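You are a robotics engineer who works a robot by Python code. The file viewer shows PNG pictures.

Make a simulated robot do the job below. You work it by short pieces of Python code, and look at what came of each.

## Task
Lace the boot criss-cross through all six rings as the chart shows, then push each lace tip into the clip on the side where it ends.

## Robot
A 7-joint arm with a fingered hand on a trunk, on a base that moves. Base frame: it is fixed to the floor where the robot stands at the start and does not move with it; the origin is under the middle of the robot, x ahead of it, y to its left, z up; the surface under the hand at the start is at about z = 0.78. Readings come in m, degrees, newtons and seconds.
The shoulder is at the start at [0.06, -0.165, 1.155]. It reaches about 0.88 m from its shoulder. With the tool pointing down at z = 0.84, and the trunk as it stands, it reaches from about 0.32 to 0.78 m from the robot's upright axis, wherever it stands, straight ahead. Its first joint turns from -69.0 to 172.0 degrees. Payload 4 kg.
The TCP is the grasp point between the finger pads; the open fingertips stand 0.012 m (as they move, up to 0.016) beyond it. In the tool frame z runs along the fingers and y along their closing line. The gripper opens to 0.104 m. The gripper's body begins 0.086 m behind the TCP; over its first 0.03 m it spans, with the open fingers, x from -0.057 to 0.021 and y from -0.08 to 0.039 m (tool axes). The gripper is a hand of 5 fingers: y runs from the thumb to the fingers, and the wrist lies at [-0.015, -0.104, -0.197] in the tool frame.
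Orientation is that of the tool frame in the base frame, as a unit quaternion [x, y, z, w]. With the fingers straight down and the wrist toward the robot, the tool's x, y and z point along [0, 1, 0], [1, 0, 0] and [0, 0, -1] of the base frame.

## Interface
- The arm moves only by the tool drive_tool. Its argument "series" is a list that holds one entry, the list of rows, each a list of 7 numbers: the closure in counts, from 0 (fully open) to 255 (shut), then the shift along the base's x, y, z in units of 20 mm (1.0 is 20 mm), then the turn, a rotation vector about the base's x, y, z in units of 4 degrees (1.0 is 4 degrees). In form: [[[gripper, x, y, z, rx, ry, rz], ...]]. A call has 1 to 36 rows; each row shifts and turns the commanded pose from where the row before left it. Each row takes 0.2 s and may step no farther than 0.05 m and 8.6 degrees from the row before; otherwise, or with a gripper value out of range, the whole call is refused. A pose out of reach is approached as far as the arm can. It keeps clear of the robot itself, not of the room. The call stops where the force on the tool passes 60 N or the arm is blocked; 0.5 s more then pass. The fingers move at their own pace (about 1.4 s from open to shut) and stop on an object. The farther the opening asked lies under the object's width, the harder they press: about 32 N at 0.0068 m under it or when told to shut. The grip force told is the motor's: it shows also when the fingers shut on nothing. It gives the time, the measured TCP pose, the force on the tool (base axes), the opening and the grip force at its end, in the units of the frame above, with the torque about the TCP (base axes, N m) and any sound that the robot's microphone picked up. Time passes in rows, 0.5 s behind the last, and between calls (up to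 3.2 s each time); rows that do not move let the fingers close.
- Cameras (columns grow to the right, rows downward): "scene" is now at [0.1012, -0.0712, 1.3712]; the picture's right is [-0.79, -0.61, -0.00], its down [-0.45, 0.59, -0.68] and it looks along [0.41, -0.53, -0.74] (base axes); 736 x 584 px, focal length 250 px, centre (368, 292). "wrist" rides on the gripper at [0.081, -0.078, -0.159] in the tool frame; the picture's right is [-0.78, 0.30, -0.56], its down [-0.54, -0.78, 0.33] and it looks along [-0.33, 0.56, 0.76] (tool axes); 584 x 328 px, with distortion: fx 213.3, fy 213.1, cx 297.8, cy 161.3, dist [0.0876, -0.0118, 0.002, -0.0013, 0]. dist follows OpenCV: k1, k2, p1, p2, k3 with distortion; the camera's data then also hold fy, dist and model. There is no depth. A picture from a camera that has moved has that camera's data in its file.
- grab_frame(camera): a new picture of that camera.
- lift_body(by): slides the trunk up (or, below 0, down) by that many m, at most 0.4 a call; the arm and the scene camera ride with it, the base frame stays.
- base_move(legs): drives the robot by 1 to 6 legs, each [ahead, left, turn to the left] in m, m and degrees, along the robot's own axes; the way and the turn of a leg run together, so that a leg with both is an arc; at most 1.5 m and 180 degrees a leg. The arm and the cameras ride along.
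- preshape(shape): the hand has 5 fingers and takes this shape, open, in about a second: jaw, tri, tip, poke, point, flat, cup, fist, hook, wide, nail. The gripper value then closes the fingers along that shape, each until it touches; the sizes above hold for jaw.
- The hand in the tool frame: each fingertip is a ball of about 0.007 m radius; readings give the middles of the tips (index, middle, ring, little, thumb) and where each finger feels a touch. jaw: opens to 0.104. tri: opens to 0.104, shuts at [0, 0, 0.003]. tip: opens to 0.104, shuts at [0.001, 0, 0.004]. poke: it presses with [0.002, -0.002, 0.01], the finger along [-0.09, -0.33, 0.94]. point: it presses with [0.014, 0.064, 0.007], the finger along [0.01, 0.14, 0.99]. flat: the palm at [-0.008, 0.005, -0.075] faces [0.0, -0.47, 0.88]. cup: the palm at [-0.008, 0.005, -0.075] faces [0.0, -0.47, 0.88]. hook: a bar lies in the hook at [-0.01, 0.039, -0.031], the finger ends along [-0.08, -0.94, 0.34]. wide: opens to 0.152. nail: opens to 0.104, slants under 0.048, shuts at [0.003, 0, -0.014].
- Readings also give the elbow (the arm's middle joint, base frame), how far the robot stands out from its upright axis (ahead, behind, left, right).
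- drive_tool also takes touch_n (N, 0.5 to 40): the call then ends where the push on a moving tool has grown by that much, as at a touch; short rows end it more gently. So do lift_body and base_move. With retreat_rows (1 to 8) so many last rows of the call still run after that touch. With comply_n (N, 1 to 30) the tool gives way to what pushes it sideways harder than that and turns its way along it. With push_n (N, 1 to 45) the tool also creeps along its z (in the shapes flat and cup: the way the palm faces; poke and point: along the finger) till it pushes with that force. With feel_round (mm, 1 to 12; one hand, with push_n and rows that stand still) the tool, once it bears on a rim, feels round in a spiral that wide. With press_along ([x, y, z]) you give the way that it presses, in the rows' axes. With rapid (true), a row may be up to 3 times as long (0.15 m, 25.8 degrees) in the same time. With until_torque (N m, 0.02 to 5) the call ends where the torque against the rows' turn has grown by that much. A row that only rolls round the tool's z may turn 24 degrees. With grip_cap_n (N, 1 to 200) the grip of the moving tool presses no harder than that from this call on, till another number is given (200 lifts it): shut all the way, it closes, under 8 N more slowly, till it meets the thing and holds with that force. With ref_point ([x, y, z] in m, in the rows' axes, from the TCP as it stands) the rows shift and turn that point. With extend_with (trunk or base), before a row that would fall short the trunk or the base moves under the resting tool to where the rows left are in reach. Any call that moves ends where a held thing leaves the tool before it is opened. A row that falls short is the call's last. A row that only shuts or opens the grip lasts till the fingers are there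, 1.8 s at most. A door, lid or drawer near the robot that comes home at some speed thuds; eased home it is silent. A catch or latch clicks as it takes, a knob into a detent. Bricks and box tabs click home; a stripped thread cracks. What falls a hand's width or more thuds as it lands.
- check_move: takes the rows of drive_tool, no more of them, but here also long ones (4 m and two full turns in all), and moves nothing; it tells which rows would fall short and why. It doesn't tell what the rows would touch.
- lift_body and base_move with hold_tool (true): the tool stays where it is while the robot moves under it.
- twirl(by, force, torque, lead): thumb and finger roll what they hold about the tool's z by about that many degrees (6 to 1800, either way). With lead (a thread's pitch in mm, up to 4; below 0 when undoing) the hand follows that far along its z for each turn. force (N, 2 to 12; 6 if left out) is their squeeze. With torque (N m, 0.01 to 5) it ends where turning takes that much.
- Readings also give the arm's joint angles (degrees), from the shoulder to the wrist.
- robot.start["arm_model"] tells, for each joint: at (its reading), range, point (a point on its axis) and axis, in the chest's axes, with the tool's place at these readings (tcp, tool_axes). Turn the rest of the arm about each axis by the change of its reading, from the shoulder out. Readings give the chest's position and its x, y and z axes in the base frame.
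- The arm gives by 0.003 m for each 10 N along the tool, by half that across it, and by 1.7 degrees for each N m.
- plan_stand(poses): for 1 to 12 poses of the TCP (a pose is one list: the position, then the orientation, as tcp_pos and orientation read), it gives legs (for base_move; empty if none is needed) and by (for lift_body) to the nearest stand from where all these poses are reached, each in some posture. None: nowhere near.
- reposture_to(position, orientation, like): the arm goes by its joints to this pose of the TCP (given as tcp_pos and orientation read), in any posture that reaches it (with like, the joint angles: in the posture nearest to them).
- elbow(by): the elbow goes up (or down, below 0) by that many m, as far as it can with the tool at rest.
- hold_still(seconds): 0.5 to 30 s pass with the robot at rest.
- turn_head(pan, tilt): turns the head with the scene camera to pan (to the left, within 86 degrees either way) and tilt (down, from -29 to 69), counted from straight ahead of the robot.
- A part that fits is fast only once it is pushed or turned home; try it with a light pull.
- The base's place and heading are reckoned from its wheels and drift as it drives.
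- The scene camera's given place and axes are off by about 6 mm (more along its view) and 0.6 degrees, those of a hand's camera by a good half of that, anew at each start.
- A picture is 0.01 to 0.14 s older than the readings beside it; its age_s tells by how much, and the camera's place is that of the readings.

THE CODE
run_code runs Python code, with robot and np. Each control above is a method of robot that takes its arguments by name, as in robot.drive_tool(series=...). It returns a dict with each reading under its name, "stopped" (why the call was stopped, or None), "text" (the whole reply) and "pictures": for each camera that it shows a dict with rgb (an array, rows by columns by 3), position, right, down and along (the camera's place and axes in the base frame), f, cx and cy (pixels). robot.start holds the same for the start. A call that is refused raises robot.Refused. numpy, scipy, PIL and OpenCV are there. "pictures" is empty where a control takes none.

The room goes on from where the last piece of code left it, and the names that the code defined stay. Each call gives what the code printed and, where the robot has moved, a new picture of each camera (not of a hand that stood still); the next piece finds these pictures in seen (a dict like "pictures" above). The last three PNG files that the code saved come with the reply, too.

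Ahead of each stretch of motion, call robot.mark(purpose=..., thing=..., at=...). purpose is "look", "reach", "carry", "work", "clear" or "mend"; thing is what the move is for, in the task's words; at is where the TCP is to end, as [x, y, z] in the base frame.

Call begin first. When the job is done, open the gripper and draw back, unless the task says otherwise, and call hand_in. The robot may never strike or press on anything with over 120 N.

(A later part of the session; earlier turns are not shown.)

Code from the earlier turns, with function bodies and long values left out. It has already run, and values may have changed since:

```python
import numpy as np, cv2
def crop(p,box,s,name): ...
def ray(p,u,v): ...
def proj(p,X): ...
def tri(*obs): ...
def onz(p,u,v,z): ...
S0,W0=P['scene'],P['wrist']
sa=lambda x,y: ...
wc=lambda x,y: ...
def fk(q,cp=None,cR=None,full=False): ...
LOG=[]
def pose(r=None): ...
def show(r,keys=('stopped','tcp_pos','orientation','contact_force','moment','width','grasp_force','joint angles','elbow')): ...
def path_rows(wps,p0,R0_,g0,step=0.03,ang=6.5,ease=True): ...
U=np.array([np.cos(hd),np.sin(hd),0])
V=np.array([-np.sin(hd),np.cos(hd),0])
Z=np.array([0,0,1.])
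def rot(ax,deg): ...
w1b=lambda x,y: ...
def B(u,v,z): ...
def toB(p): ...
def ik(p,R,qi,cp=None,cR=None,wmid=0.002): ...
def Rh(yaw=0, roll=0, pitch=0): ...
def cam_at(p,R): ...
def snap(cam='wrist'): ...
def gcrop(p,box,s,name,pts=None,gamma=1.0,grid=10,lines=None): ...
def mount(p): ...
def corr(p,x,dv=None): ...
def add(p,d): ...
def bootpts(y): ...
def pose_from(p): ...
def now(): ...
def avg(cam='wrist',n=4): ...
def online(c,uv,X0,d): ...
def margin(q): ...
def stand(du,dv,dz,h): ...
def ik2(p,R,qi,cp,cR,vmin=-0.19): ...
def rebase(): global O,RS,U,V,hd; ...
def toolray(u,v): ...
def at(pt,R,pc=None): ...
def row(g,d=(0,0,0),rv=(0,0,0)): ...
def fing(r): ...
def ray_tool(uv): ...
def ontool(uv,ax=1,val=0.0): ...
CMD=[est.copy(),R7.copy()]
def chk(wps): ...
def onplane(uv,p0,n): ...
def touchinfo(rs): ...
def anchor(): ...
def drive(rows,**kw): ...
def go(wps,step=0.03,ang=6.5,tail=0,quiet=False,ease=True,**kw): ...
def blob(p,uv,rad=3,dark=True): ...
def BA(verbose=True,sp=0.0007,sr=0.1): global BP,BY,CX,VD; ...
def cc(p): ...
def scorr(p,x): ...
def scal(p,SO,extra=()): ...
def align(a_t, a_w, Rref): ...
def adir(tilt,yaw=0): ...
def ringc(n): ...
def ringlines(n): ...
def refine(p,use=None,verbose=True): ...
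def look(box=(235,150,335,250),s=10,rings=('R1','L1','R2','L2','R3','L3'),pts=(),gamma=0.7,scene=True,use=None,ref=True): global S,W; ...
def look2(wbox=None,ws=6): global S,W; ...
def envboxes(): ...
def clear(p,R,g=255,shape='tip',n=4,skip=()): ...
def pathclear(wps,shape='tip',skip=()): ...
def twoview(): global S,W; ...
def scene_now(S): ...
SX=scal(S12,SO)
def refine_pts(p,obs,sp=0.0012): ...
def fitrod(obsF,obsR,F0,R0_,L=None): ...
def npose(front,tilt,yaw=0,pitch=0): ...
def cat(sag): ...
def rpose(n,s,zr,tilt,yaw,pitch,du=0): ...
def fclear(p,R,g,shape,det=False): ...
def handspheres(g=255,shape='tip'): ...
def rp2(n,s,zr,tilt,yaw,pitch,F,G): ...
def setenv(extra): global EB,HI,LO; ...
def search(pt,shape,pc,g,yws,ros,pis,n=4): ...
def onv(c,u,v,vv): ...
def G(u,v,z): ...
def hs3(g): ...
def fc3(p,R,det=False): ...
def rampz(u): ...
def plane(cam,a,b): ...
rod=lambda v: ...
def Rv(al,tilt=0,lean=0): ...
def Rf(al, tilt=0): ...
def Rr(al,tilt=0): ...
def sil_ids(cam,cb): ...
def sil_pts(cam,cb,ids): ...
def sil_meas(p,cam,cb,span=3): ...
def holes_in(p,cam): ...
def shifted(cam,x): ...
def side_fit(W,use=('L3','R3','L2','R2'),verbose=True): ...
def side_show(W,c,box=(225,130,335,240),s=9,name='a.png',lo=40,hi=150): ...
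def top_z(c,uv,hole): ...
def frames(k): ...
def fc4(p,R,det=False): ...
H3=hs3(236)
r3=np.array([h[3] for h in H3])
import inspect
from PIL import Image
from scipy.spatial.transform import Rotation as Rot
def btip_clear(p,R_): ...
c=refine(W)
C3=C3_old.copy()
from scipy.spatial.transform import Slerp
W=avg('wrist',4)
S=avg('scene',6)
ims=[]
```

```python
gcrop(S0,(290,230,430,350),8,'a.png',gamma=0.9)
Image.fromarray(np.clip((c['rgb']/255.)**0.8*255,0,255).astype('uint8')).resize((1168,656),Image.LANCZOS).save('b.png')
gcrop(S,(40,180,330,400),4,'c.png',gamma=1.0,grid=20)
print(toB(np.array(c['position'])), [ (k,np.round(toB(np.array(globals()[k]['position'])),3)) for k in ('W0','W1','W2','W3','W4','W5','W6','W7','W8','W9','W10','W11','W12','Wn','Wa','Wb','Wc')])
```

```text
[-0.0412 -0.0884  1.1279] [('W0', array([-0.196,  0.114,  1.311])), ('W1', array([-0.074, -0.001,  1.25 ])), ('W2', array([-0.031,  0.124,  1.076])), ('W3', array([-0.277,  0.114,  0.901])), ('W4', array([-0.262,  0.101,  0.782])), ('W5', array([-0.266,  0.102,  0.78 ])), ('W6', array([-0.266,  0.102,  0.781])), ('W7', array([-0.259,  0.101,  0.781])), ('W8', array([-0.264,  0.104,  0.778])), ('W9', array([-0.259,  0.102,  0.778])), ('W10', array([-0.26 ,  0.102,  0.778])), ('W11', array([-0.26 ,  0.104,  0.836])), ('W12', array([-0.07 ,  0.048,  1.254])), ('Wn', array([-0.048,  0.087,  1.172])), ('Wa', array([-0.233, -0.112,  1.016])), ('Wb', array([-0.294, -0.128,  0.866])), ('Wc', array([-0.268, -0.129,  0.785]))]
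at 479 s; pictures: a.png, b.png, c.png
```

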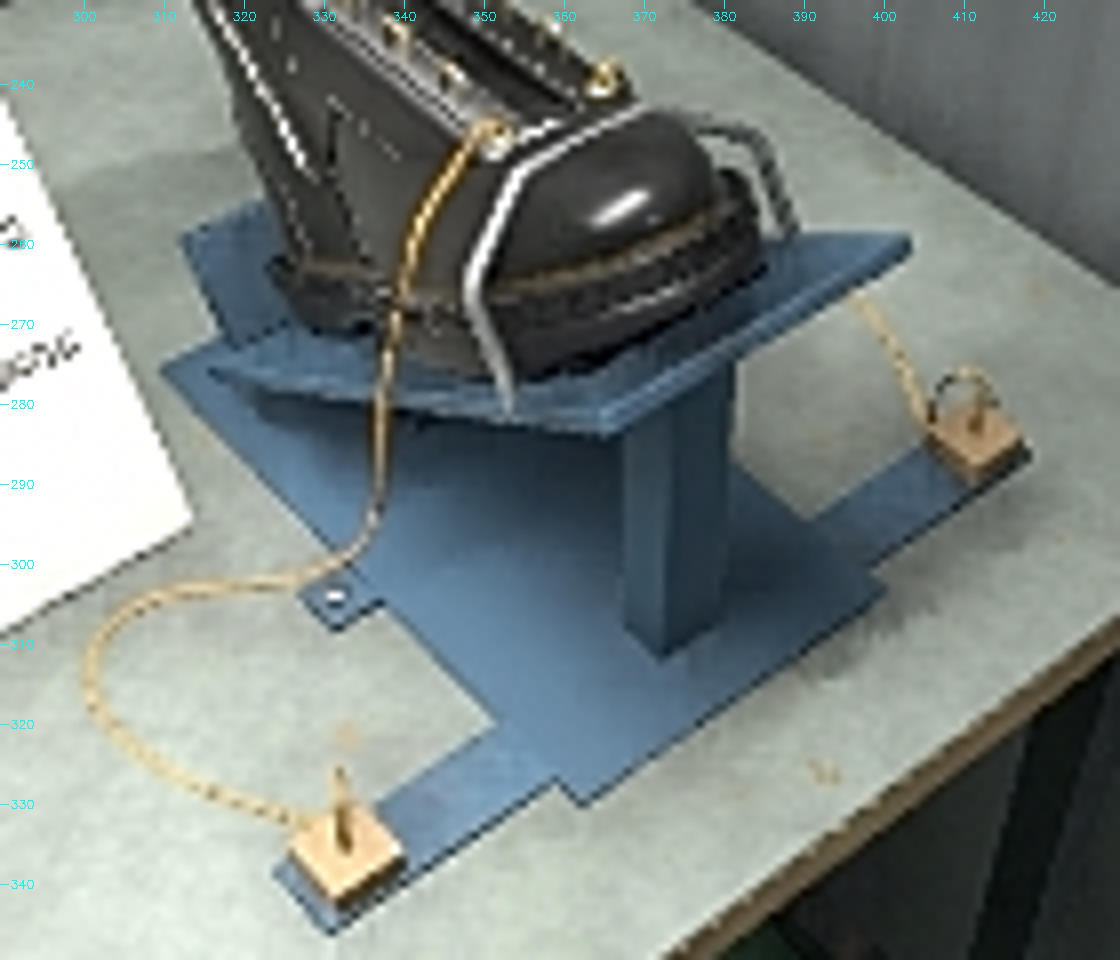

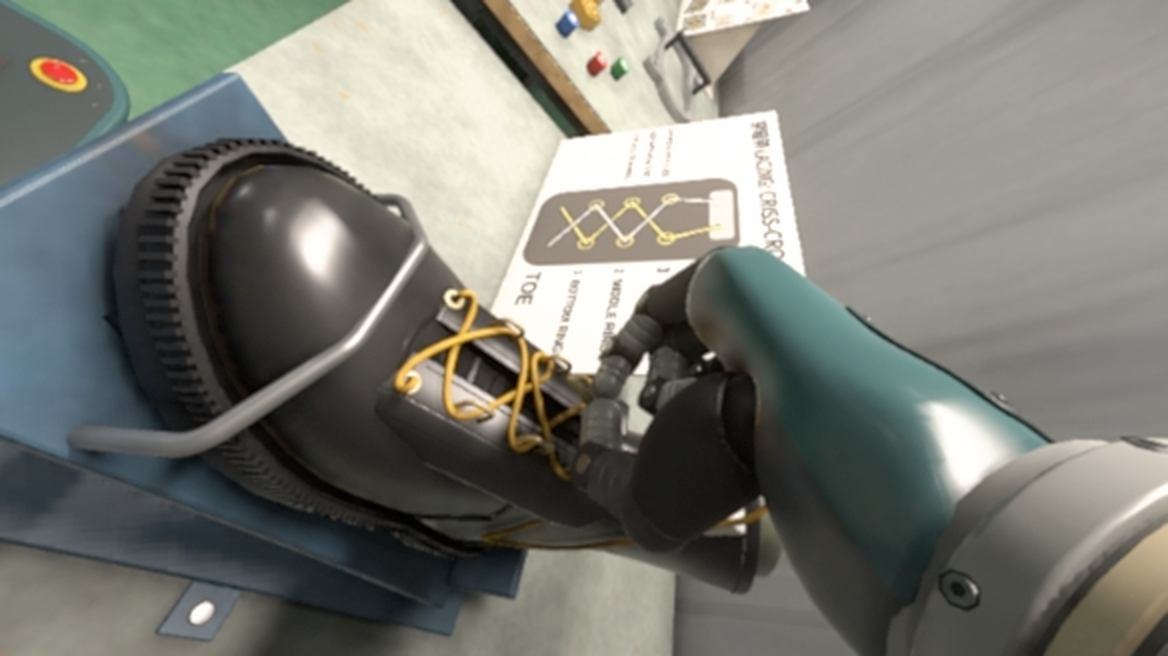

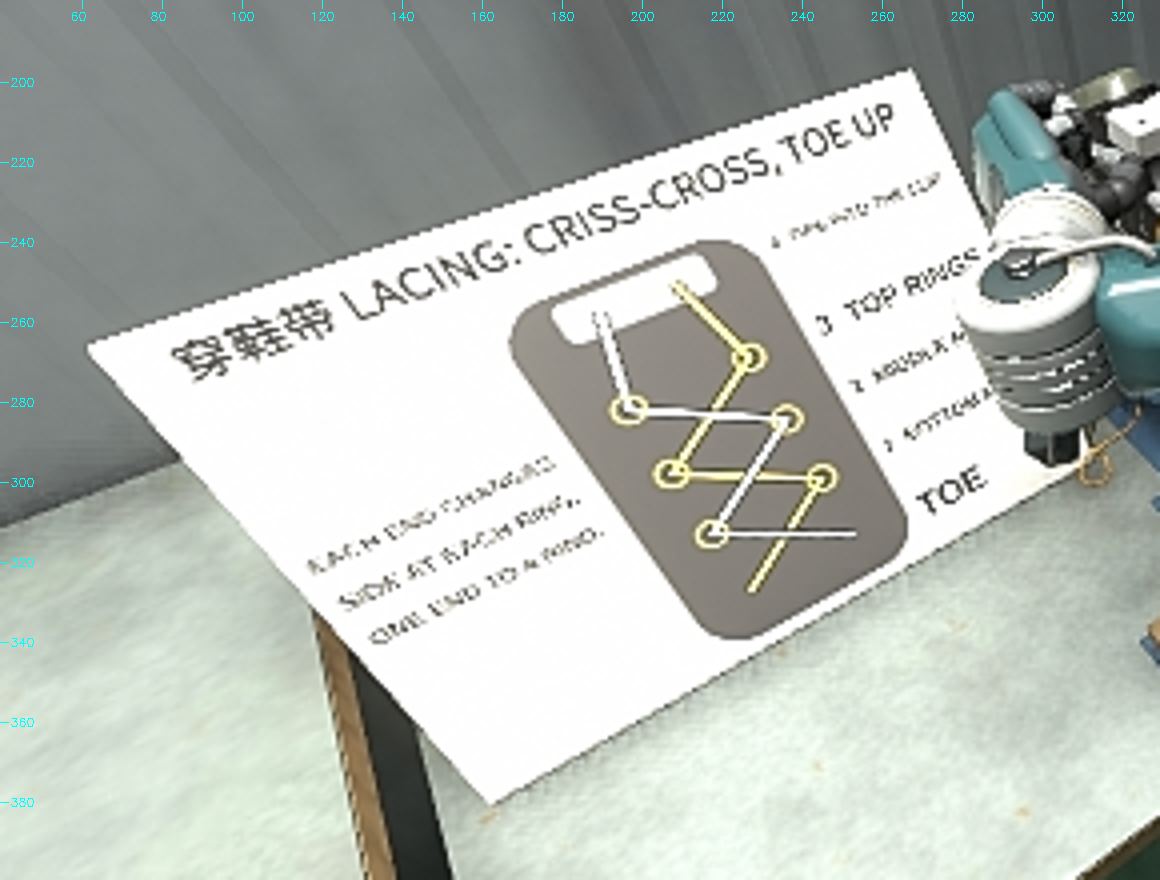

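```python
def chart_corners(Sx):
    import cv2
    g=np.clip(Sx['rgb'],0,255).astype('uint8').min(2)
    m=(g>235).astype('uint8'); m[:, 318:]=0; m[:190]=0; m[385:]=0
    n,lab,stt,_=cv2.connectedComponentsWithStats(m)
    k=1+stt[1:,4].argmax(); ys,xs=np.nonzero(lab==k)
    P=np.c_[xs,ys].astype(float)
    return [P[np.argmax(P@np.array(d))] for d in ((-1,-0.3),(0.2,-1),(1,0.2),(-0.1,1))]
for nm in ('S0','S12','S_empty','S'):
    Sx=globals()[nm]; cs_=chart_corners(Sx)
    BR=onz(Sx,*cs_[2],0.780); BL=onz(Sx,*cs_[3],0.780); e=(BL-BR)/np.linalg.norm(BL-BR)
    def onpl(px,P0):
        o=np.array(Sx['position']); d=ray(Sx,*px); d=d[1] if isinstance(d,tuple) else d
        return o+d*((P0-o)@e)/(d@e)
    TR=onpl(cs_[1],BR)
    print(nm,cs_,'BR',toB(BR),'BL',toB(BL),'TR',toB(TR),Sx['position'])
print(tri((S0,365,282),(c,115,37)))
```

```text
S0 [array([ 60., 264.]), array([268., 196.]), array([313., 294.]), array([160., 379.])] BR [0.1135 0.1083 0.78  ] BL [0.1117 0.5405 0.78  ] TR [0.2581 0.1089 1.0501] [ 0.1012 -0.0712  1.3712]
S12 [array([ 60., 264.]), array([268., 196.]), array([313., 294.]), array([160., 379.])] BR [0.1136 0.1082 0.78  ] BL [0.1119 0.5401 0.78  ] TR [0.258  0.1087 1.05  ] [ 0.102  -0.0718  1.3712]
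S_empty [array([ 58., 264.]), array([266., 195.]), array([311., 293.]), array([160., 379.])] BR [0.1213 0.1113 0.78  ] BL [0.1118 0.5401 0.78  ] TR [0.2559 0.1143 1.0547] [ 0.1029 -0.0715  1.3708]
S [array([ 62., 266.]), array([267., 198.]), array([308., 296.]), array([162., 380.])] BR [0.1223 0.1235 0.78  ] BL [0.1116 0.5395 0.78  ] TR [0.2185 0.126  1.0712] [ 0.1038 -0.0711  1.3774]
(array([ 0.3526, -0.3874,  0.9632]), [0.0017, 0.0017])
at 479 s; pictures: none, as the robot has not moved
```

```python
T_=toB(tri((S0,365,282),(c,115,37))[0]); print(T_)
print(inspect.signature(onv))
for px in ((316,276),(365,282),(365,284),(310,276),(363,330),(351,320)):
    print(px,toB(onv(S0,px[0],px[1],T_[1])), toB(onz(S0,px[0],px[1],0.784)))
# lace on the side: triangulate wrist line with scene points
Wl=[(236,229),(211,213),(150,181),(100,163),(50,141),(0,115)]
for v_ in (0.03,0.04,0.05,0.06,0.07):
    print(v_,[tuple(np.round(toB(onv(W,a,b,v_))[[0,2]],3).tolist()) for a,b in Wl])
for v_ in (0.055,0.06,0.065,0.07,0.08,0.09,0.1):
    print(v_,[tuple(np.round(toB(onv(S,a,b,v_))[[0,2]],3).tolist()) for a,b in ((324.5,279),(324,283),(321,287),(316,290),(311,293))])
```

```text
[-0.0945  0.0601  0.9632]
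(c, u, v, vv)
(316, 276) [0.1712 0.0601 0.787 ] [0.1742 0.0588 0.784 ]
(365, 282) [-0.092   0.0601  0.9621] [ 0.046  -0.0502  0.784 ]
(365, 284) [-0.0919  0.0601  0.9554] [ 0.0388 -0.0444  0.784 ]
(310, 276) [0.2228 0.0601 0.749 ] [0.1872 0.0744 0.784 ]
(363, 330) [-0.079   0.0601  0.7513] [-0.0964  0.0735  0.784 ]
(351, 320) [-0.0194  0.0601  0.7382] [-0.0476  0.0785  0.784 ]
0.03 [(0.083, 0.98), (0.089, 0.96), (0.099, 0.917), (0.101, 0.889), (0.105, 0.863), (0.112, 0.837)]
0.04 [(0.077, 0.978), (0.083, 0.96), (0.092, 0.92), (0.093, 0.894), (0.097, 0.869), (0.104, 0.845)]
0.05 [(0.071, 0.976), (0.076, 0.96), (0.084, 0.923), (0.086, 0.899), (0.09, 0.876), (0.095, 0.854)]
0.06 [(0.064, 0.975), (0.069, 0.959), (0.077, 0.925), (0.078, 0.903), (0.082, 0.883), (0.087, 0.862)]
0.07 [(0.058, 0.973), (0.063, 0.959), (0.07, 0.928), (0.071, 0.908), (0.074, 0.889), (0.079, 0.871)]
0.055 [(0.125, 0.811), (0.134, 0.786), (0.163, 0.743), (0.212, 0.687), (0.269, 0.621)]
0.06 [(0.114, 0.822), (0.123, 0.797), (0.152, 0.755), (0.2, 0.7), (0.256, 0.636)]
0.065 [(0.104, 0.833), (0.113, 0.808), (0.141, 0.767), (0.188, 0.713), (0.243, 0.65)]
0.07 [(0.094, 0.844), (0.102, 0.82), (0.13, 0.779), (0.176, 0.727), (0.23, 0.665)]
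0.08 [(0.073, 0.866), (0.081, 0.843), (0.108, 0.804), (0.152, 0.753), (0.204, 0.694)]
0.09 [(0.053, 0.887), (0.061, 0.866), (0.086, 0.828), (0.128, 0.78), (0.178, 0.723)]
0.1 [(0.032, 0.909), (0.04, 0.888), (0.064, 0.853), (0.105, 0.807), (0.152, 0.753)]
at 479 s; pictures: none, as the robot has not moved
```

```python
def Rside(az,tilt,spin=0):
    a=np.radians(az); t=np.radians(tilt)
    h=np.cos(a)*U+np.sin(a)*V
    z=h*np.cos(t)-Z*np.sin(t); y=np.cross(Z,h); x=np.cross(y,z)
    return np.c_[x,y,z]@Rot.from_euler('z',spin,degrees=True).as_matrix()
HN=[[x for x in h if isinstance(x,str)][0] for h in H3]
def envclear(p,R_,openmm=0,skip=()):
    Cx=C3.copy(); Cx[:,1]+=np.where(np.isin(np.arange(len(Cx)),[0,2,3,4,26,27,30,31]),openmm/2000,0)-np.where(np.isin(np.arange(len(Cx)),[1,6,7,8,28,29,32,33]),openmm/2000,0)
    P=np.array([toB(q) for q in p+Cx@R_.T]); rr=np.array(r3)
    out=[]
    def box(P,o,ax,lo,hi):
        q=(P-o)@ax.T; d=np.maximum(np.array(lo)-q,q-np.array(hi))
        return np.linalg.norm(np.maximum(d,0),axis=1)+np.minimum(d.max(1),0)-rr
    a=np.arctan(0.663); ax=np.array([[np.cos(a),0,-np.sin(a)],[0,1,0],[np.sin(a),0,np.cos(a)]])
    D={'plate':box(P,np.array([-0.0945,0,0.9632]),ax,(0,-0.061,-0.008),(0.32,0.061,0)),
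       'sole':box(P,np.array([-0.0945,0,0.9632]),ax,(0.02,-0.046,0),(0.31,0.046,0.028)),
       'upper':box(P,np.zeros(3),np.eye(3),(-0.03,-0.04,0.85),(0.23,0.04,0.95)),
       'flap':box(P,np.zeros(3),np.eye(3),(-0.03,-0.031,0.85),(0.23,0.031,0.993)),
       'shaft':box(P,np.zeros(3),np.eye(3),(0.116,-0.036,0.85),(0.23,0.036,1.035)),
       'table':P[:,2]-0.78-rr}
    b=np.arctan2(0.145,0.27); ax=np.array([[np.sin(b),0,np.cos(b)],[0,1,0],[np.cos(b),0,-np.sin(b)]])
    D['chart']=box(P,np.array([0.113,0,0.78]),ax,(0,0.106,0),(0.31,0.545,0.01))
    for k,d in D.items():
        if k in skip: continue
        i=d.argmin(); out.append((round(float(d[i])*1000,1),HN[i],k))
    return sorted(out)[:4]
GL=np.array([0.003,-0.0012,-0.011])
Q=B(0.087,0.052,0.885)
for az,tilt in ((-80,30),(-85,30),(-90,35),(-80,25),(-75,30)):
    R_=Rside(az,tilt,-3)
    p_=Q-R_@GL
    print(az,tilt,envclear(p_,R_,12),'wrist',np.round(toB(p_+R_@np.array([-0.015,-0.104,-0.197])),3), chk([(CMD[0]+V*0.03,CMD[1],215),(p_-R_[:,2]*0.03,R_,215),(p_,R_,215)]).strip()[:150])
print(toB(np.array(LOG[-1]['elbow'])), toB(CMD[0]+CMD[1]@np.array([-0.015,-0.104,-0.197])))
```

```text
-80 30 [(-1.8, 'nail', 'sole'), (1.6, 'nail', 'upper'), (10.6, 'nail', 'flap'), (11.2, 'thIP', 'plate')] wrist [-0.039  0.181  0.998] every row is in reach
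-85 30 [(-2.2, 'nail', 'sole'), (3.3, 'nail', 'upper'), (11.5, 'thIP', 'plate'), (12.3, 'nail', 'flap')] wrist [-0.027  0.192  0.998] every row is in reach
-90 35 [(-1.1, 'nail', 'sole'), (4.9, 'nail', 'upper'), (12.3, 'lPIP', 'shaft'), (13.0, 'thIP', 'plate')] wrist [-0.015  0.191  1.011] every row is in reach
-80 25 [(-1.4, 'nail', 'sole'), (1.9, 'nail', 'upper'), (10.2, 'thIP', 'plate'), (10.9, 'nail', 'flap')] wrist [-0.041  0.191  0.985] every row is in reach
-75 30 [(-3.2, 'thumb', 'sole'), (-0.1, 'nail', 'upper'), (8.9, 'nail', 'flap'), (11.0, 'thIP', 'plate')] wrist [-0.05   0.17   0.998] every row is in reach
[-0.2464 -0.0677  1.1003] [-0.0467  0.1759  1.0525]
at 479 s; pictures: scene, wrist
```

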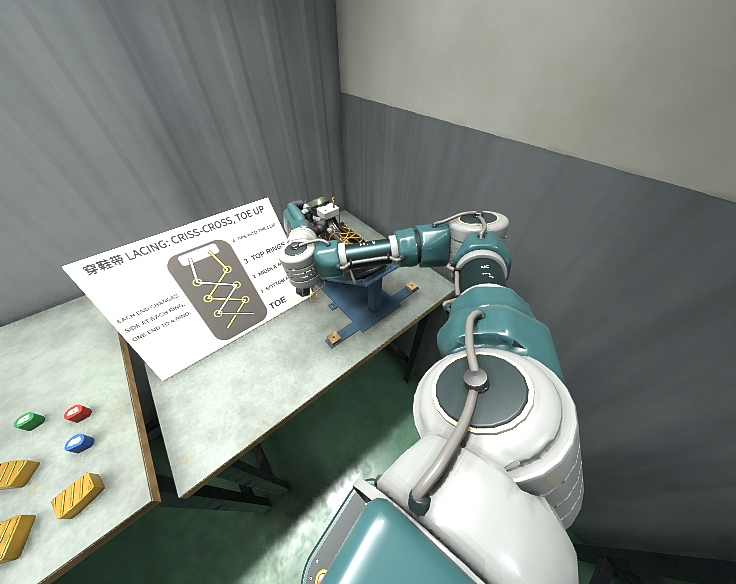

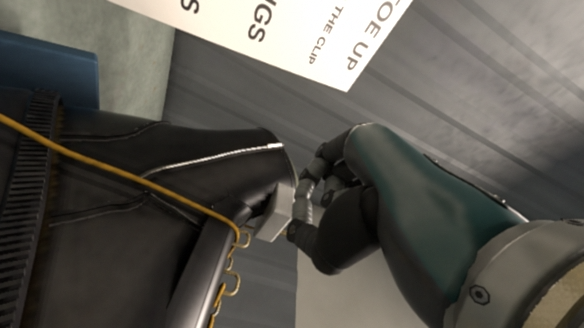

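```python
W_up=W
Rs=Rside(-85,28,-3)
Q=B(0.088,0.050,0.902)
p_=Q-Rs@GL-Rs[:,2]*0.03
sl=Slerp([0,1],Rot.from_matrix([CMD[1],Rs]))
m1=B(0.112,0.068,0.995)-sl(0.3).as_matrix()@GL
wps=[(m1,sl(0.3).as_matrix(),225),(p_,Rs,212)]
for w in wps: print(envclear(w[0],w[1],12))
robot.mark(purpose='mend',thing='left lace',at=[float(x) for x in p_])
r=go(wps,step=0.022,ang=6)
print(toB(np.array(r['elbow'])),r['fingertips'])
W=avg('wrist',4); S=avg('scene',4)
Image.fromarray(np.clip((W['rgb']/255.)**0.7*255,0,255).astype('uint8')).resize((1460,820),Image.LANCZOS).save('b.png')
gcrop(S,(260,180,420,350),6,'a.png',gamma=0.9)
```

```text
[(26.1, 'nail', 'flap'), (27.5, 'nail', 'shaft'), (42.7, 'nail', 'upper'), (69.6, 'idxPIP', 'chart')]
[(27.9, 'nail', 'upper'), (31.0, 'nail', 'sole'), (36.9, 'nail', 'flap'), (37.8, 'nail', 'shaft')]
{'stopped': None, 'tcp_pos': [0.5332, -0.4232, 0.9134], 'orientation': [0.633, 0.579, -0.396, 0.327], 'contact_force': [-0.2, -1.1, -0.6], 'moment': [0.01, -0.01, 0.02], 'width': 0.0172, 'grasp_force': 0.0, 'joint angles': [53.9, 61.0, -67.3, 108.4, 5.8, -99.0, 23.8], 'elbow': [0.2117, -0.451, 1.0516]}
{"joints allow a turn about the tool's z of": [180.0, -170.0]}
reading-cmd mm [ 1.3 -1.1 -0.1] at [0.088  0.0655 0.9135]
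[-0.2181 -0.0327  1.0516] [[0.0032, 0.0164, -0.0127], [-0.0072, -0.0043, -0.0462], [-0.0257, -0.0068, -0.0555], [-0.0366, -0.0082, -0.0609], [0.0029, -0.0154, -0.0149]]
at 481 s; pictures: scene, wrist, b.png, a.png
```

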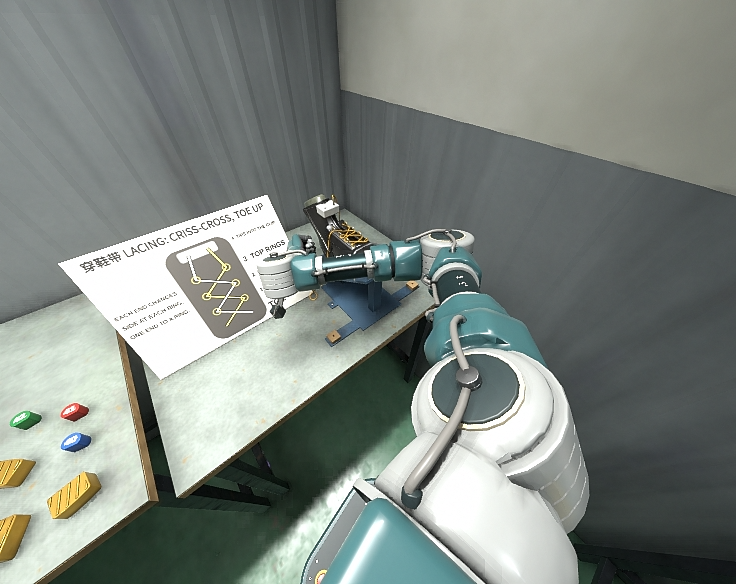

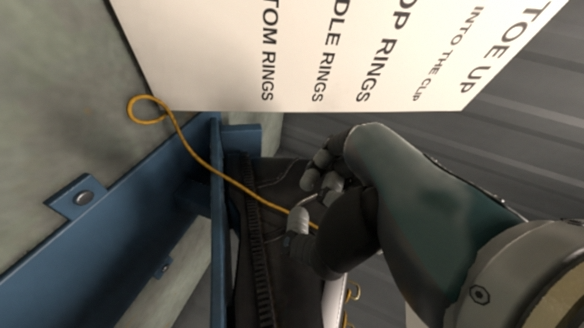

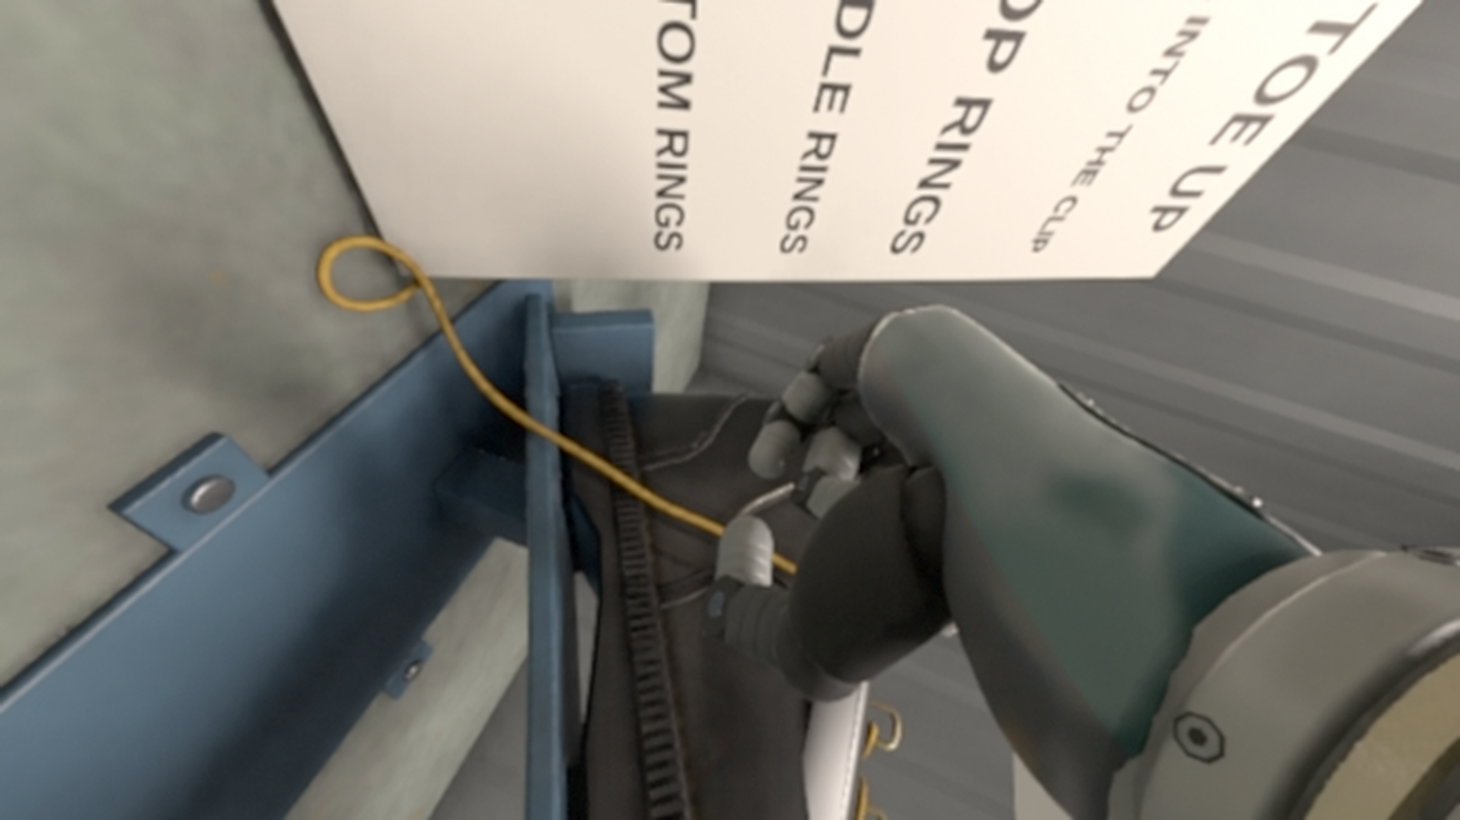

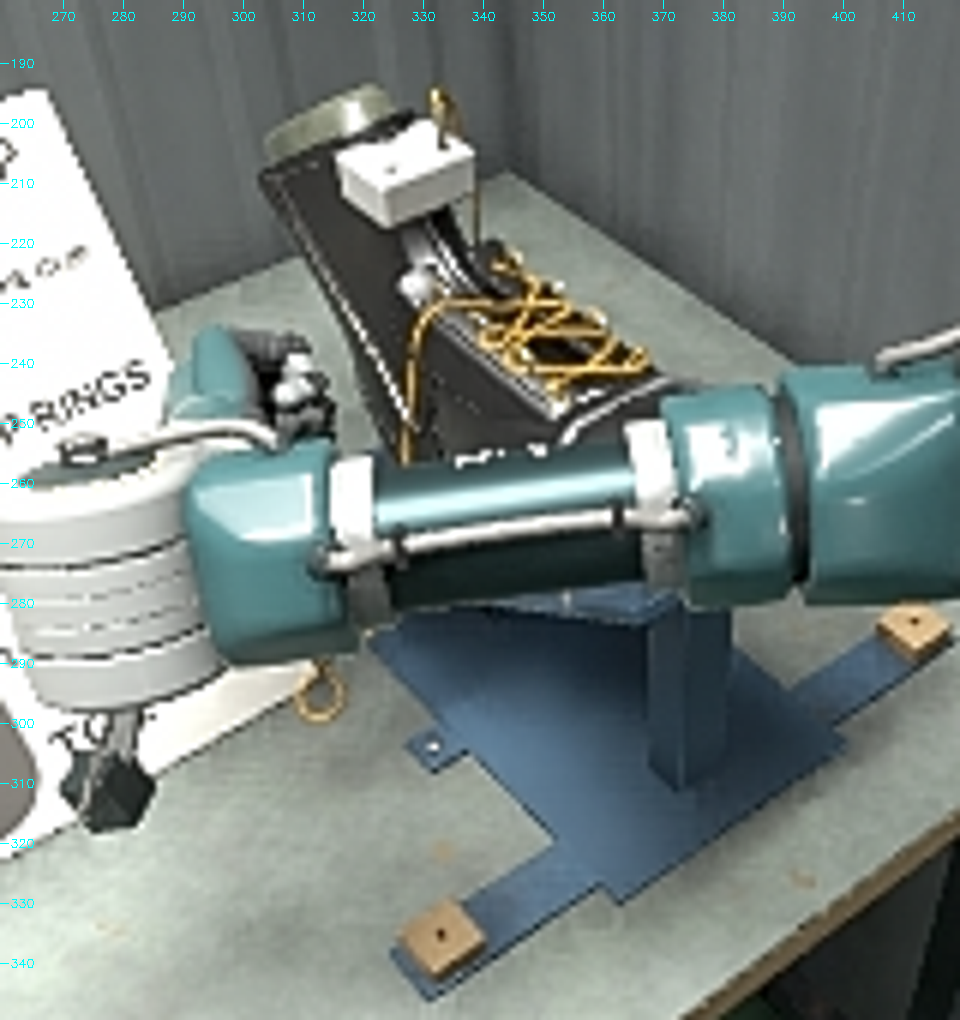

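```python
try:
    Sc=scene_now(S); print(type(Sc))
except Exception as e:
    print('ERR',e); Sc=scorr(S,SX)
if not isinstance(Sc,dict): Sc=Sc[0]
print(proj(Sc,BP['clipL']),proj(S,BP['clipL']))
def yel(p):
    a=p['rgb'].astype(float); return np.clip((a[...,0]+a[...,1])/2-a[...,2]-12,0,None)
def cl_cols(p,xs,y0,half=6):
    Y=yel(p); out=[]
    for x,yc in zip(xs,y0):
        ys=np.arange(int(yc-half),int(yc+half+1)); w=Y[ys,x]; out.append((x,(w*ys).sum()/w.sum()))
    return np.array(out)
xs=np.arange(200,287,4); LW=cl_cols(W,xs,np.interp(xs,[200,216,240,262,288],[161,171,185,200,212]))
LW=np.vstack([LW,cl_cols(W,[312,315],[224,226],4)])
xs=np.arange(2,228,8); LU=cl_cols(W_up,xs,np.interp(xs,[0,50,100,150,211,228],[115,141,163,181,213,221]),8)
Y=yel(S); LS=[]
for y in range(236,256):
    x0=int(round(np.interp(y,[236,245,256],[329,327.5,327]))); xx=np.arange(x0-2,x0+3); w=Y[y,xx]; LS.append(((w*xx).sum()/w.sum(),y))
LS=np.array(LS)
def dcurve(L,q):
    a=L[:-1]; b=L[1:]; d=b-a; t=np.clip(((q-a)*d).sum(1)/(d*d).sum(1),0,1); e=q-(a+t[:,None]*d); i=np.linalg.norm(e,axis=1).argmin()
    n=np.array([-d[i,1],d[i,0]])/np.linalg.norm(d[i]); return e[i]@n
from scipy.optimize import least_squares
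for z in (0.86,0.88,0.89,0.90,0.91,0.92,0.93,0.94,0.95):
    f=lambda x:[dcurve(LU,proj(W_up,B(x[0],x[1],z))[0]),dcurve(LW,proj(W,B(x[0],x[1],z))[0]),2.5*dcurve(LS,proj(Sc,B(x[0],x[1],z))[0])]
    s=least_squares(f,[0.088,0.05],x_scale=0.01); 
    s2=least_squares(lambda x:f(x)[:2],[0.088,0.05],x_scale=0.01)
    print(z,np.round(s.x,4),np.round(s.fun,2),np.round(s2.x,4),np.round(proj(Sc,B(*s.x,z)),1))
```

```text
scene shift [-0.0755 -0.4195]
<class 'dict'>
[[324.6688 207.4442]] [[326.9547 211.4478]]
0.86 [0.0909 0.0525] [ 1.03 -1.81  0.64] [0.0823 0.067 ] [[326.6 268.5]]
0.88 [0.0855 0.0526] [ 0.67 -1.08  0.42] [0.0794 0.0634] [[326.8 264.3]]
0.89 [0.0842 0.0518] [ 0.55 -0.8   0.37] [0.0806 0.0576] [[326.9 261.8]]
0.9 [0.0848 0.0498] [ 0.48 -0.62  0.34] [0.082  0.0541] [[326.9 258.7]]
0.91 [0.0851 0.0481] [ 0.56 -0.71  0.39] [0.0819 0.0531] [[327.  255.6]]
0.92 [0.0848 0.0469] [ 0.63 -0.78  0.41] [0.0812 0.0526] [[327.  252.7]]
0.93 [0.0857 0.0431] [ 0.66 -0.72  0.49] [0.0819 0.0492] [[327.6 249.1]]
0.94 [0.0855 0.0408] [ 0.5  -0.62  0.24] [0.0822 0.0461] [[327.9 245.9]]
0.95 [0.0842 0.0402] [ 0.4  -0.49  0.19] [0.0816 0.0445] [[328. 243.]]
at 481 s; pictures: none, as the robot has not moved
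```

```python
Q=B(0.083,0.0505,0.900)
off=np.array(r['tcp_pos'])-CMD[0]
p_=Q-Rs@GL
print(envclear(p_,Rs,12))
robot.mark(purpose='mend',thing='left lace',at=[float(x) for x in p_])
r=go([(p_,Rs,212)],step=0.006,ang=6,touch_n=3)
print(toB(np.array(r['elbow'])),r['fingertips'])
W=avg('wrist',4)
RR=Rot.from_quat(r['orientation']).as_matrix(); tt=np.array(r['tcp_pos'])
pts=[tt+RR@np.array([x,-0.0012,z]) for x in (0.003,0.013,0.023) for z in (-0.006,-0.011,-0.016)]
gcrop(W,(235,150,345,250),9,'a.png',pts=[proj(W,p) for p in pts],gamma=0.6)
```

```text
[(1.5, 'nail', 'sole'), (2.0, 'nail', 'upper'), (11.0, 'nail', 'flap'), (16.1, 'nail', 'shaft')]
{'stopped': None, 'tcp_pos': [0.5234, -0.4479, 0.8975], 'orientation': [0.632, 0.58, -0.396, 0.327], 'contact_force': [-0.9, 0.5, 0.3], 'moment': [-0.03, 0.0, 0.0], 'width': 0.0172, 'grasp_force': 0.1, 'joint angles': [51.2, 64.4, -67.4, 108.2, 5.4, -94.9, 25.7], 'elbow': [0.191, -0.463, 1.0569]}
{"joints allow a turn about the tool's z of": [180.0, -180.0]}
reading-cmd mm [-0.2 -1.1  0.1] at [0.0853 0.0396 0.8974]
[-0.2357 -0.049   1.0569] [[0.0032, 0.0164, -0.0127], [-0.0072, -0.0043, -0.0462], [-0.0257, -0.0068, -0.0555], [-0.0366, -0.0082, -0.0609], [0.0029, -0.0154, -0.0149]]
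at 483 s; pictures: scene, wrist, a.png
```

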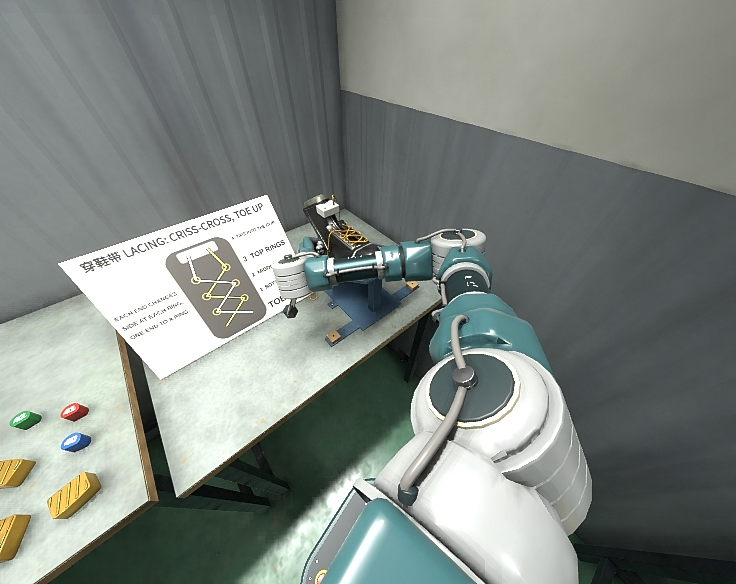

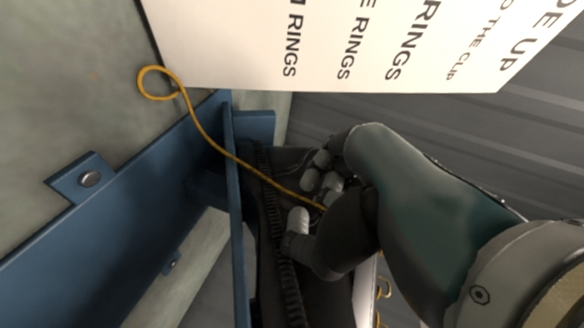

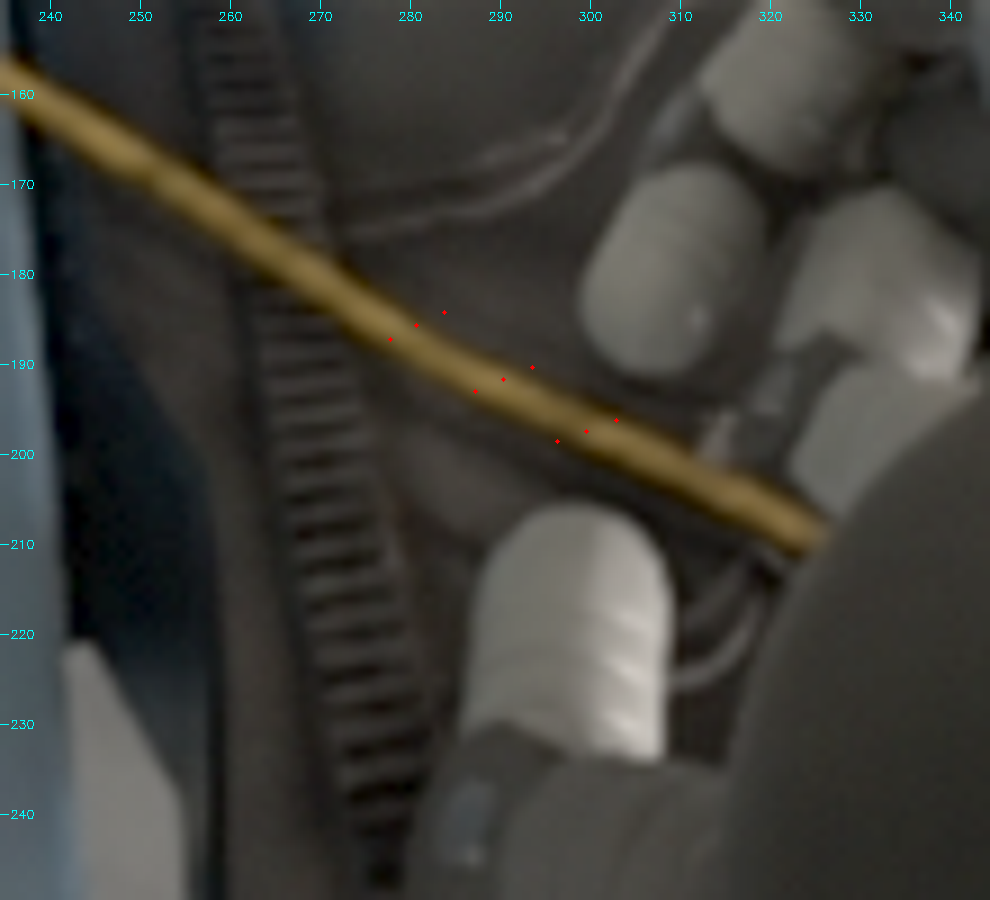

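```python
W_prev=seenW=None
xs=np.arange(236,324,4); LW2=cl_cols(W,xs,np.interp(xs,[235,260,280,300,325],[157,173,187,197,209]),5)
# previous view's camera
def cam_at(rd,Wref,tt_ref,RR_ref):
    Rr_=Rot.from_quat(rd['orientation']).as_matrix(); t_=np.array(rd['tcp_pos']); M=Rr_@RR_ref.T
    o=dict(Wref); o['position']=t_+M@(np.array(Wref['position'])-tt_ref)
    for k in ('right','down','along'): o[k]=M@np.array(Wref[k])
    return o
Wp=cam_at(LOG[-2],W,tt,RR)
for x in (-0.005,0.003,0.01,0.02,0.03,0.04):
    P=lambda q: tt+RR@np.array([x,q[0],q[1]])
    s=least_squares(lambda q:[dcurve(LW2,proj(W,P(q))[0]),dcurve(LW,proj(Wp,P(q))[0])],[0,-0.01],x_scale=0.01)
    s3=least_squares(lambda q:[dcurve(LW2,proj(W,P(q))[0]),dcurve(LW,proj(Wp,P(q))[0]),dcurve(LU,proj(W_up,P(q))[0]),2.5*dcurve(LS,proj(Sc,P(q))[0])],[0,-0.01],x_scale=0.01)
    print(x,np.round(s.x*1000,1),np.round(s3.x*1000,1),np.round(s3.fun,2))
```

```text
-0.005 [ 2.3 -6.9] [ -0.1 -14.2] [-0.97 -0.32  0.91  0.35]
0.003 [ 2.5 -4. ] [ -0.3 -12.2] [-1.19 -0.14  0.97  0.51]
0.01 [ 2.4 -2. ] [-0.  -9.8] [-1.08 -0.29  0.92  0.41]
0.02 [3.8 1.7] [ 1.5 -5.4] [-1.41 -0.61  1.17  0.37]
0.03 [6.3 5.8] [5.  0.4] [-1.59 -1.02  1.39  0.43]
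0.04 [7.4 6.7] [8.5 6. ] [-1.48 -1.37  1.54  0.63]
at 483 s; pictures: none, as the robot has not moved
```

```python
d=(Rs[:,2]*0.005+Rs[:,1]*0.0008)/0.02
robot.mark(purpose='mend',thing='left lace',at=[float(x) for x in CMD[0]+d*0.02])
r=drive([[212,*(d*0.5),0,0,0]]*2,touch_n=2.5)
print(r['stopped'],r['tcp_pos'],r['contact_force'],r.get('touch'))
r=drive([[255,0,0,0,0,0,0]]*2,grip_cap_n=3)
print(r['text'])
ft=np.array(r['fingertips']); print('gap',np.linalg.norm(ft[0]-ft[4]))
W=avg('wrist',4)
RR=Rot.from_quat(r['orientation']).as_matrix(); tt=np.array(r['tcp_pos'])
pts=[tt+RR@np.array([x,-0.0012,z]) for x in (0.003,0.013,0.023) for z in (-0.006,-0.011,-0.016)]
gcrop(W,(235,150,345,250),9,'a.png',pts=[proj(W,p) for p in pts],gamma=0.6)
```

```text
None [0.5241, -0.4513, 0.8948] [1.1, -0.5, 0.0] None
time_s: 485.4
tcp_pos: [0.5237, -0.451, 0.8946]
orientation: [0.632, 0.58, -0.396, 0.327]
contact_force: [0.4, 0.0, -0.7]
mean force: [0.5, -0.04, 0.05]
moment: [0.0, -0.03, -0.01]
width: 0.0
grasp_force: 2.7
shape: nail
fingertips: [[0.004, 0.004, -0.0125], [-0.0072, -0.0043, -0.0462], [-0.0244, -0.0068, -0.056], [-0.0369, -0.0075, -0.0622], [0.0028, -0.0084, -0.0154]]
joint angles: [52.3, 65.0, -69.2, 107.7, 5.9, -93.9, 26.7]
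elbow: [0.1893, -0.4659, 1.0581]
joints allow a turn about the tool's z of: [180.0, -180.0]
trunk travel left (down, up): [-0.65, 0.26]
robot x, y, heading: [0.0019, -0.0003, 0.1]
stands out: [0.576, 0.24, 0.24, 0.543]
chest position: [0.0032, -0.0043, 1.1538]
chest axes: [[1.0, 0.0, -0.002], [0.0, 1.0, 0.0035], [0.002, -0.0035, 1.0]]
head pan, tilt: [-52.4, 47.3]
gap 0.012791012469699183
at 485 s; pictures: scene, wrist, a.png
```

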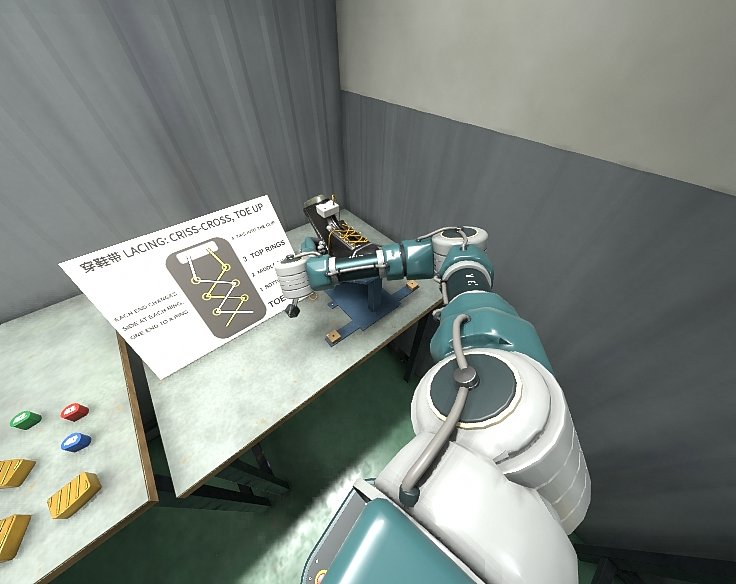

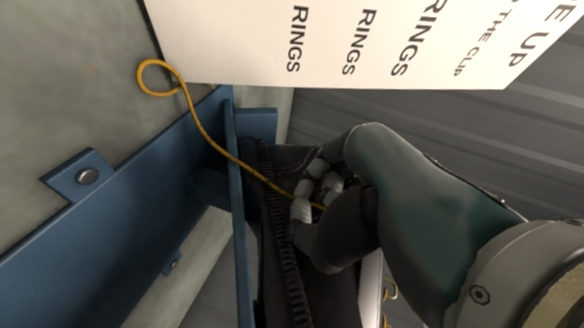

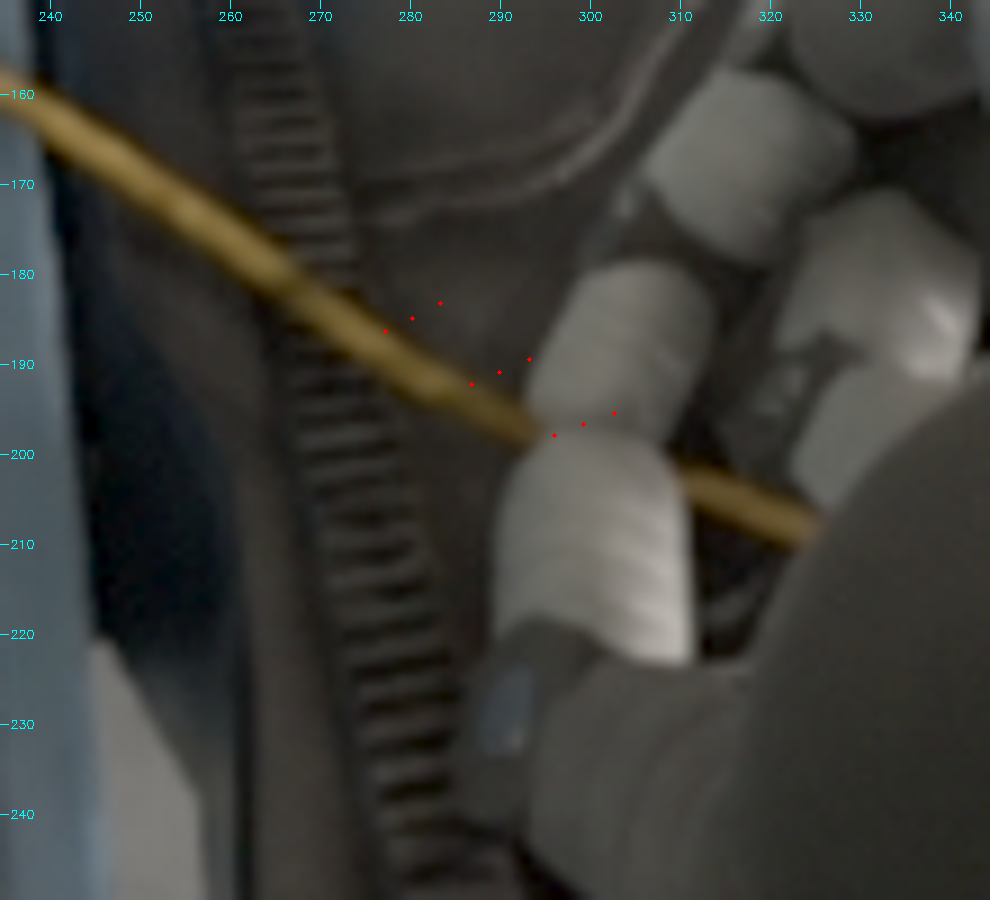

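```python
d=(V*0.02-U*0.003+Z*0.002)/0.02
robot.mark(purpose='mend',thing='left lace',at=[float(x) for x in CMD[0]+d*0.02])
r=drive([[255,*(d*f),0,0,0] for f in (0.15,0.25,0.3,0.3)],touch_n=3)
print(r['stopped'],r['tcp_pos'],r['contact_force'],r.get('touch'),r['grasp_force'])
W=avg('wrist',4)
RR=Rot.from_quat(r['orientation']).as_matrix(); tt=np.array(r['tcp_pos'])
gcrop(W,(215,130,345,250),8,'a.png',gamma=0.6)
```

```text
None [0.5249, -0.431, 0.8975] [-0.6, -0.9, -0.2] None 2.6
at 487 s; pictures: scene, wrist, a.png
```

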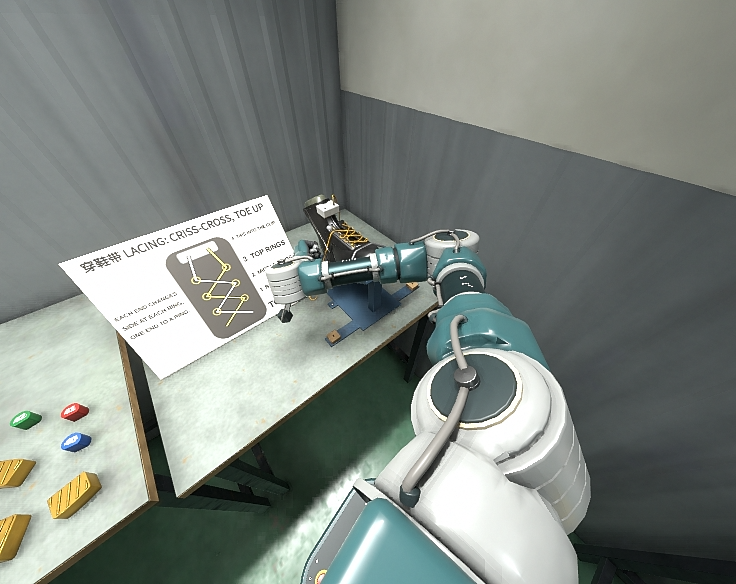

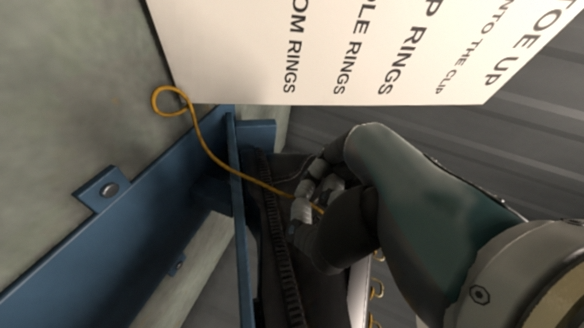

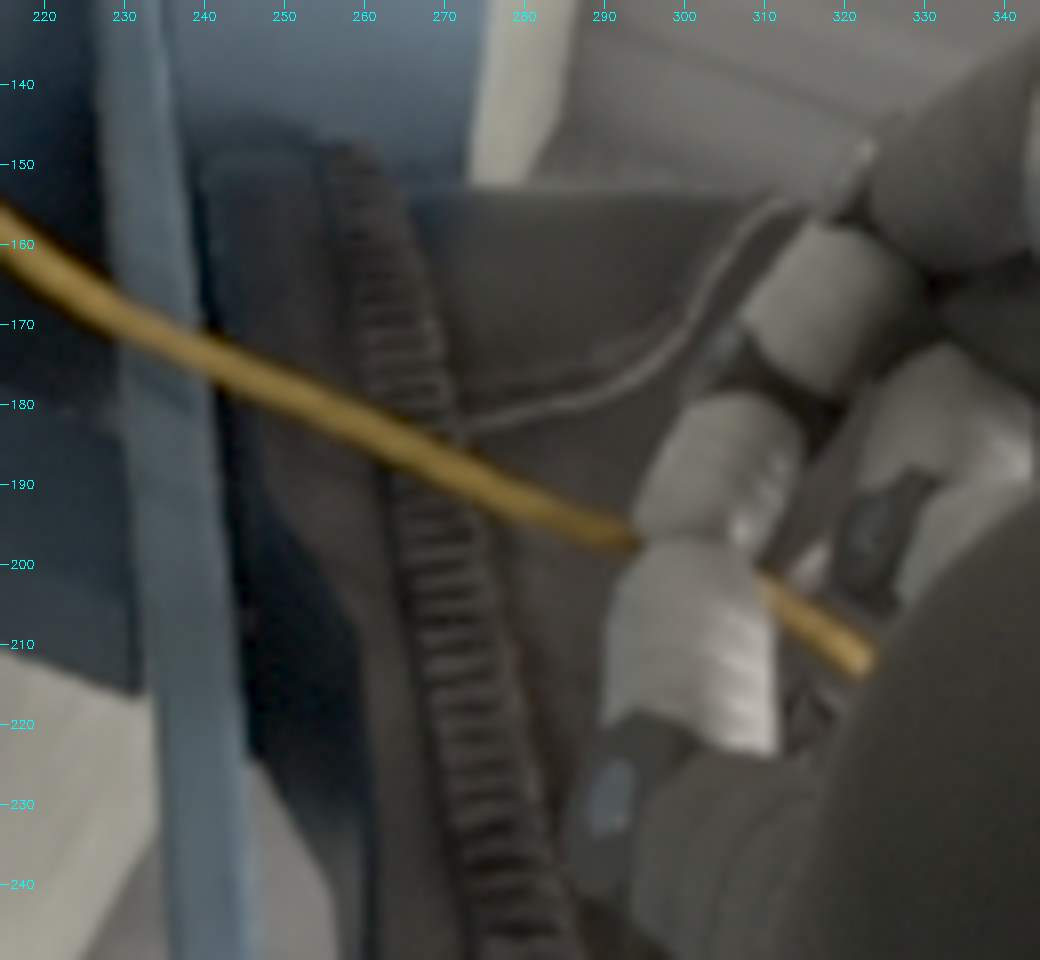

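```python
GL=np.array([0.003,-0.0012,-0.009])
wps=[]
for q,az,t in (((0.058,0.105,0.893),-78,37),((0.025,0.175,0.875),-70,52)):
    R_=Rside(az,t,0); wps.append((B(*q)-R_@GL,R_,255)); print(envclear(wps[-1][0],R_))
print(chk(wps))
robot.mark(purpose='mend',thing='left lace',at=[float(x) for x in wps[-1][0]])
r=go(wps,step=0.005,ang=4,touch_n=4)
W=avg('wrist',4); S=avg('scene',3)
RR=Rot.from_quat(r['orientation']).as_matrix(); tt=np.array(r['tcp_pos'])
gcrop(W,(140,60,345,250),5,'a.png',gamma=0.7)
gcrop(S,(240,180,400,350),6,'b.png',gamma=0.9)
```

```text
[(41.2, 'nail', 'plate'), (50.9, 'nail', 'sole'), (56.9, 'nail', 'upper'), (65.9, 'nail', 'flap')]
[(90.6, 'nail', 'table'), (94.2, 'idxPIP', 'chart'), (102.4, 'thIP', 'plate'), (112.0, 'lDIP', 'sole')]
every row is in reach

{'stopped': "stopped in row 10: the force on the tool changed by as much as was asked; the commanded pose now lies on the row's line, as far along as the tool got", 'tcp_pos': [0.5138, -0.3941, 0.8938], 'orientation': [0.639, 0.621, -0.33, 0.311], 'contact_force': [-0.5, -0.4, 1.9], 'moment': [-0.01, 0.0, 0.03], 'width': 0.0, 'grasp_force': 2.9, 'joint angles': [50.3, 64.5, -66.5, 116.0, 8.7, -94.9, 30.9], 'elbow': [0.1916, -0.4623, 1.0544]}
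{"joints allow a turn about the tool's z of": [200.0, -200.0], 'stopped in row 10': "the force on the tool changed by as much as was asked; the commanded pose now lies on the row's line, as far along as the tool got"}
reading-cmd mm [-0.  -0.4 -0.2] at [0.0642 0.0893 0.894 ]
at 490 s; pictures: scene, wrist, a.png, b.png
```

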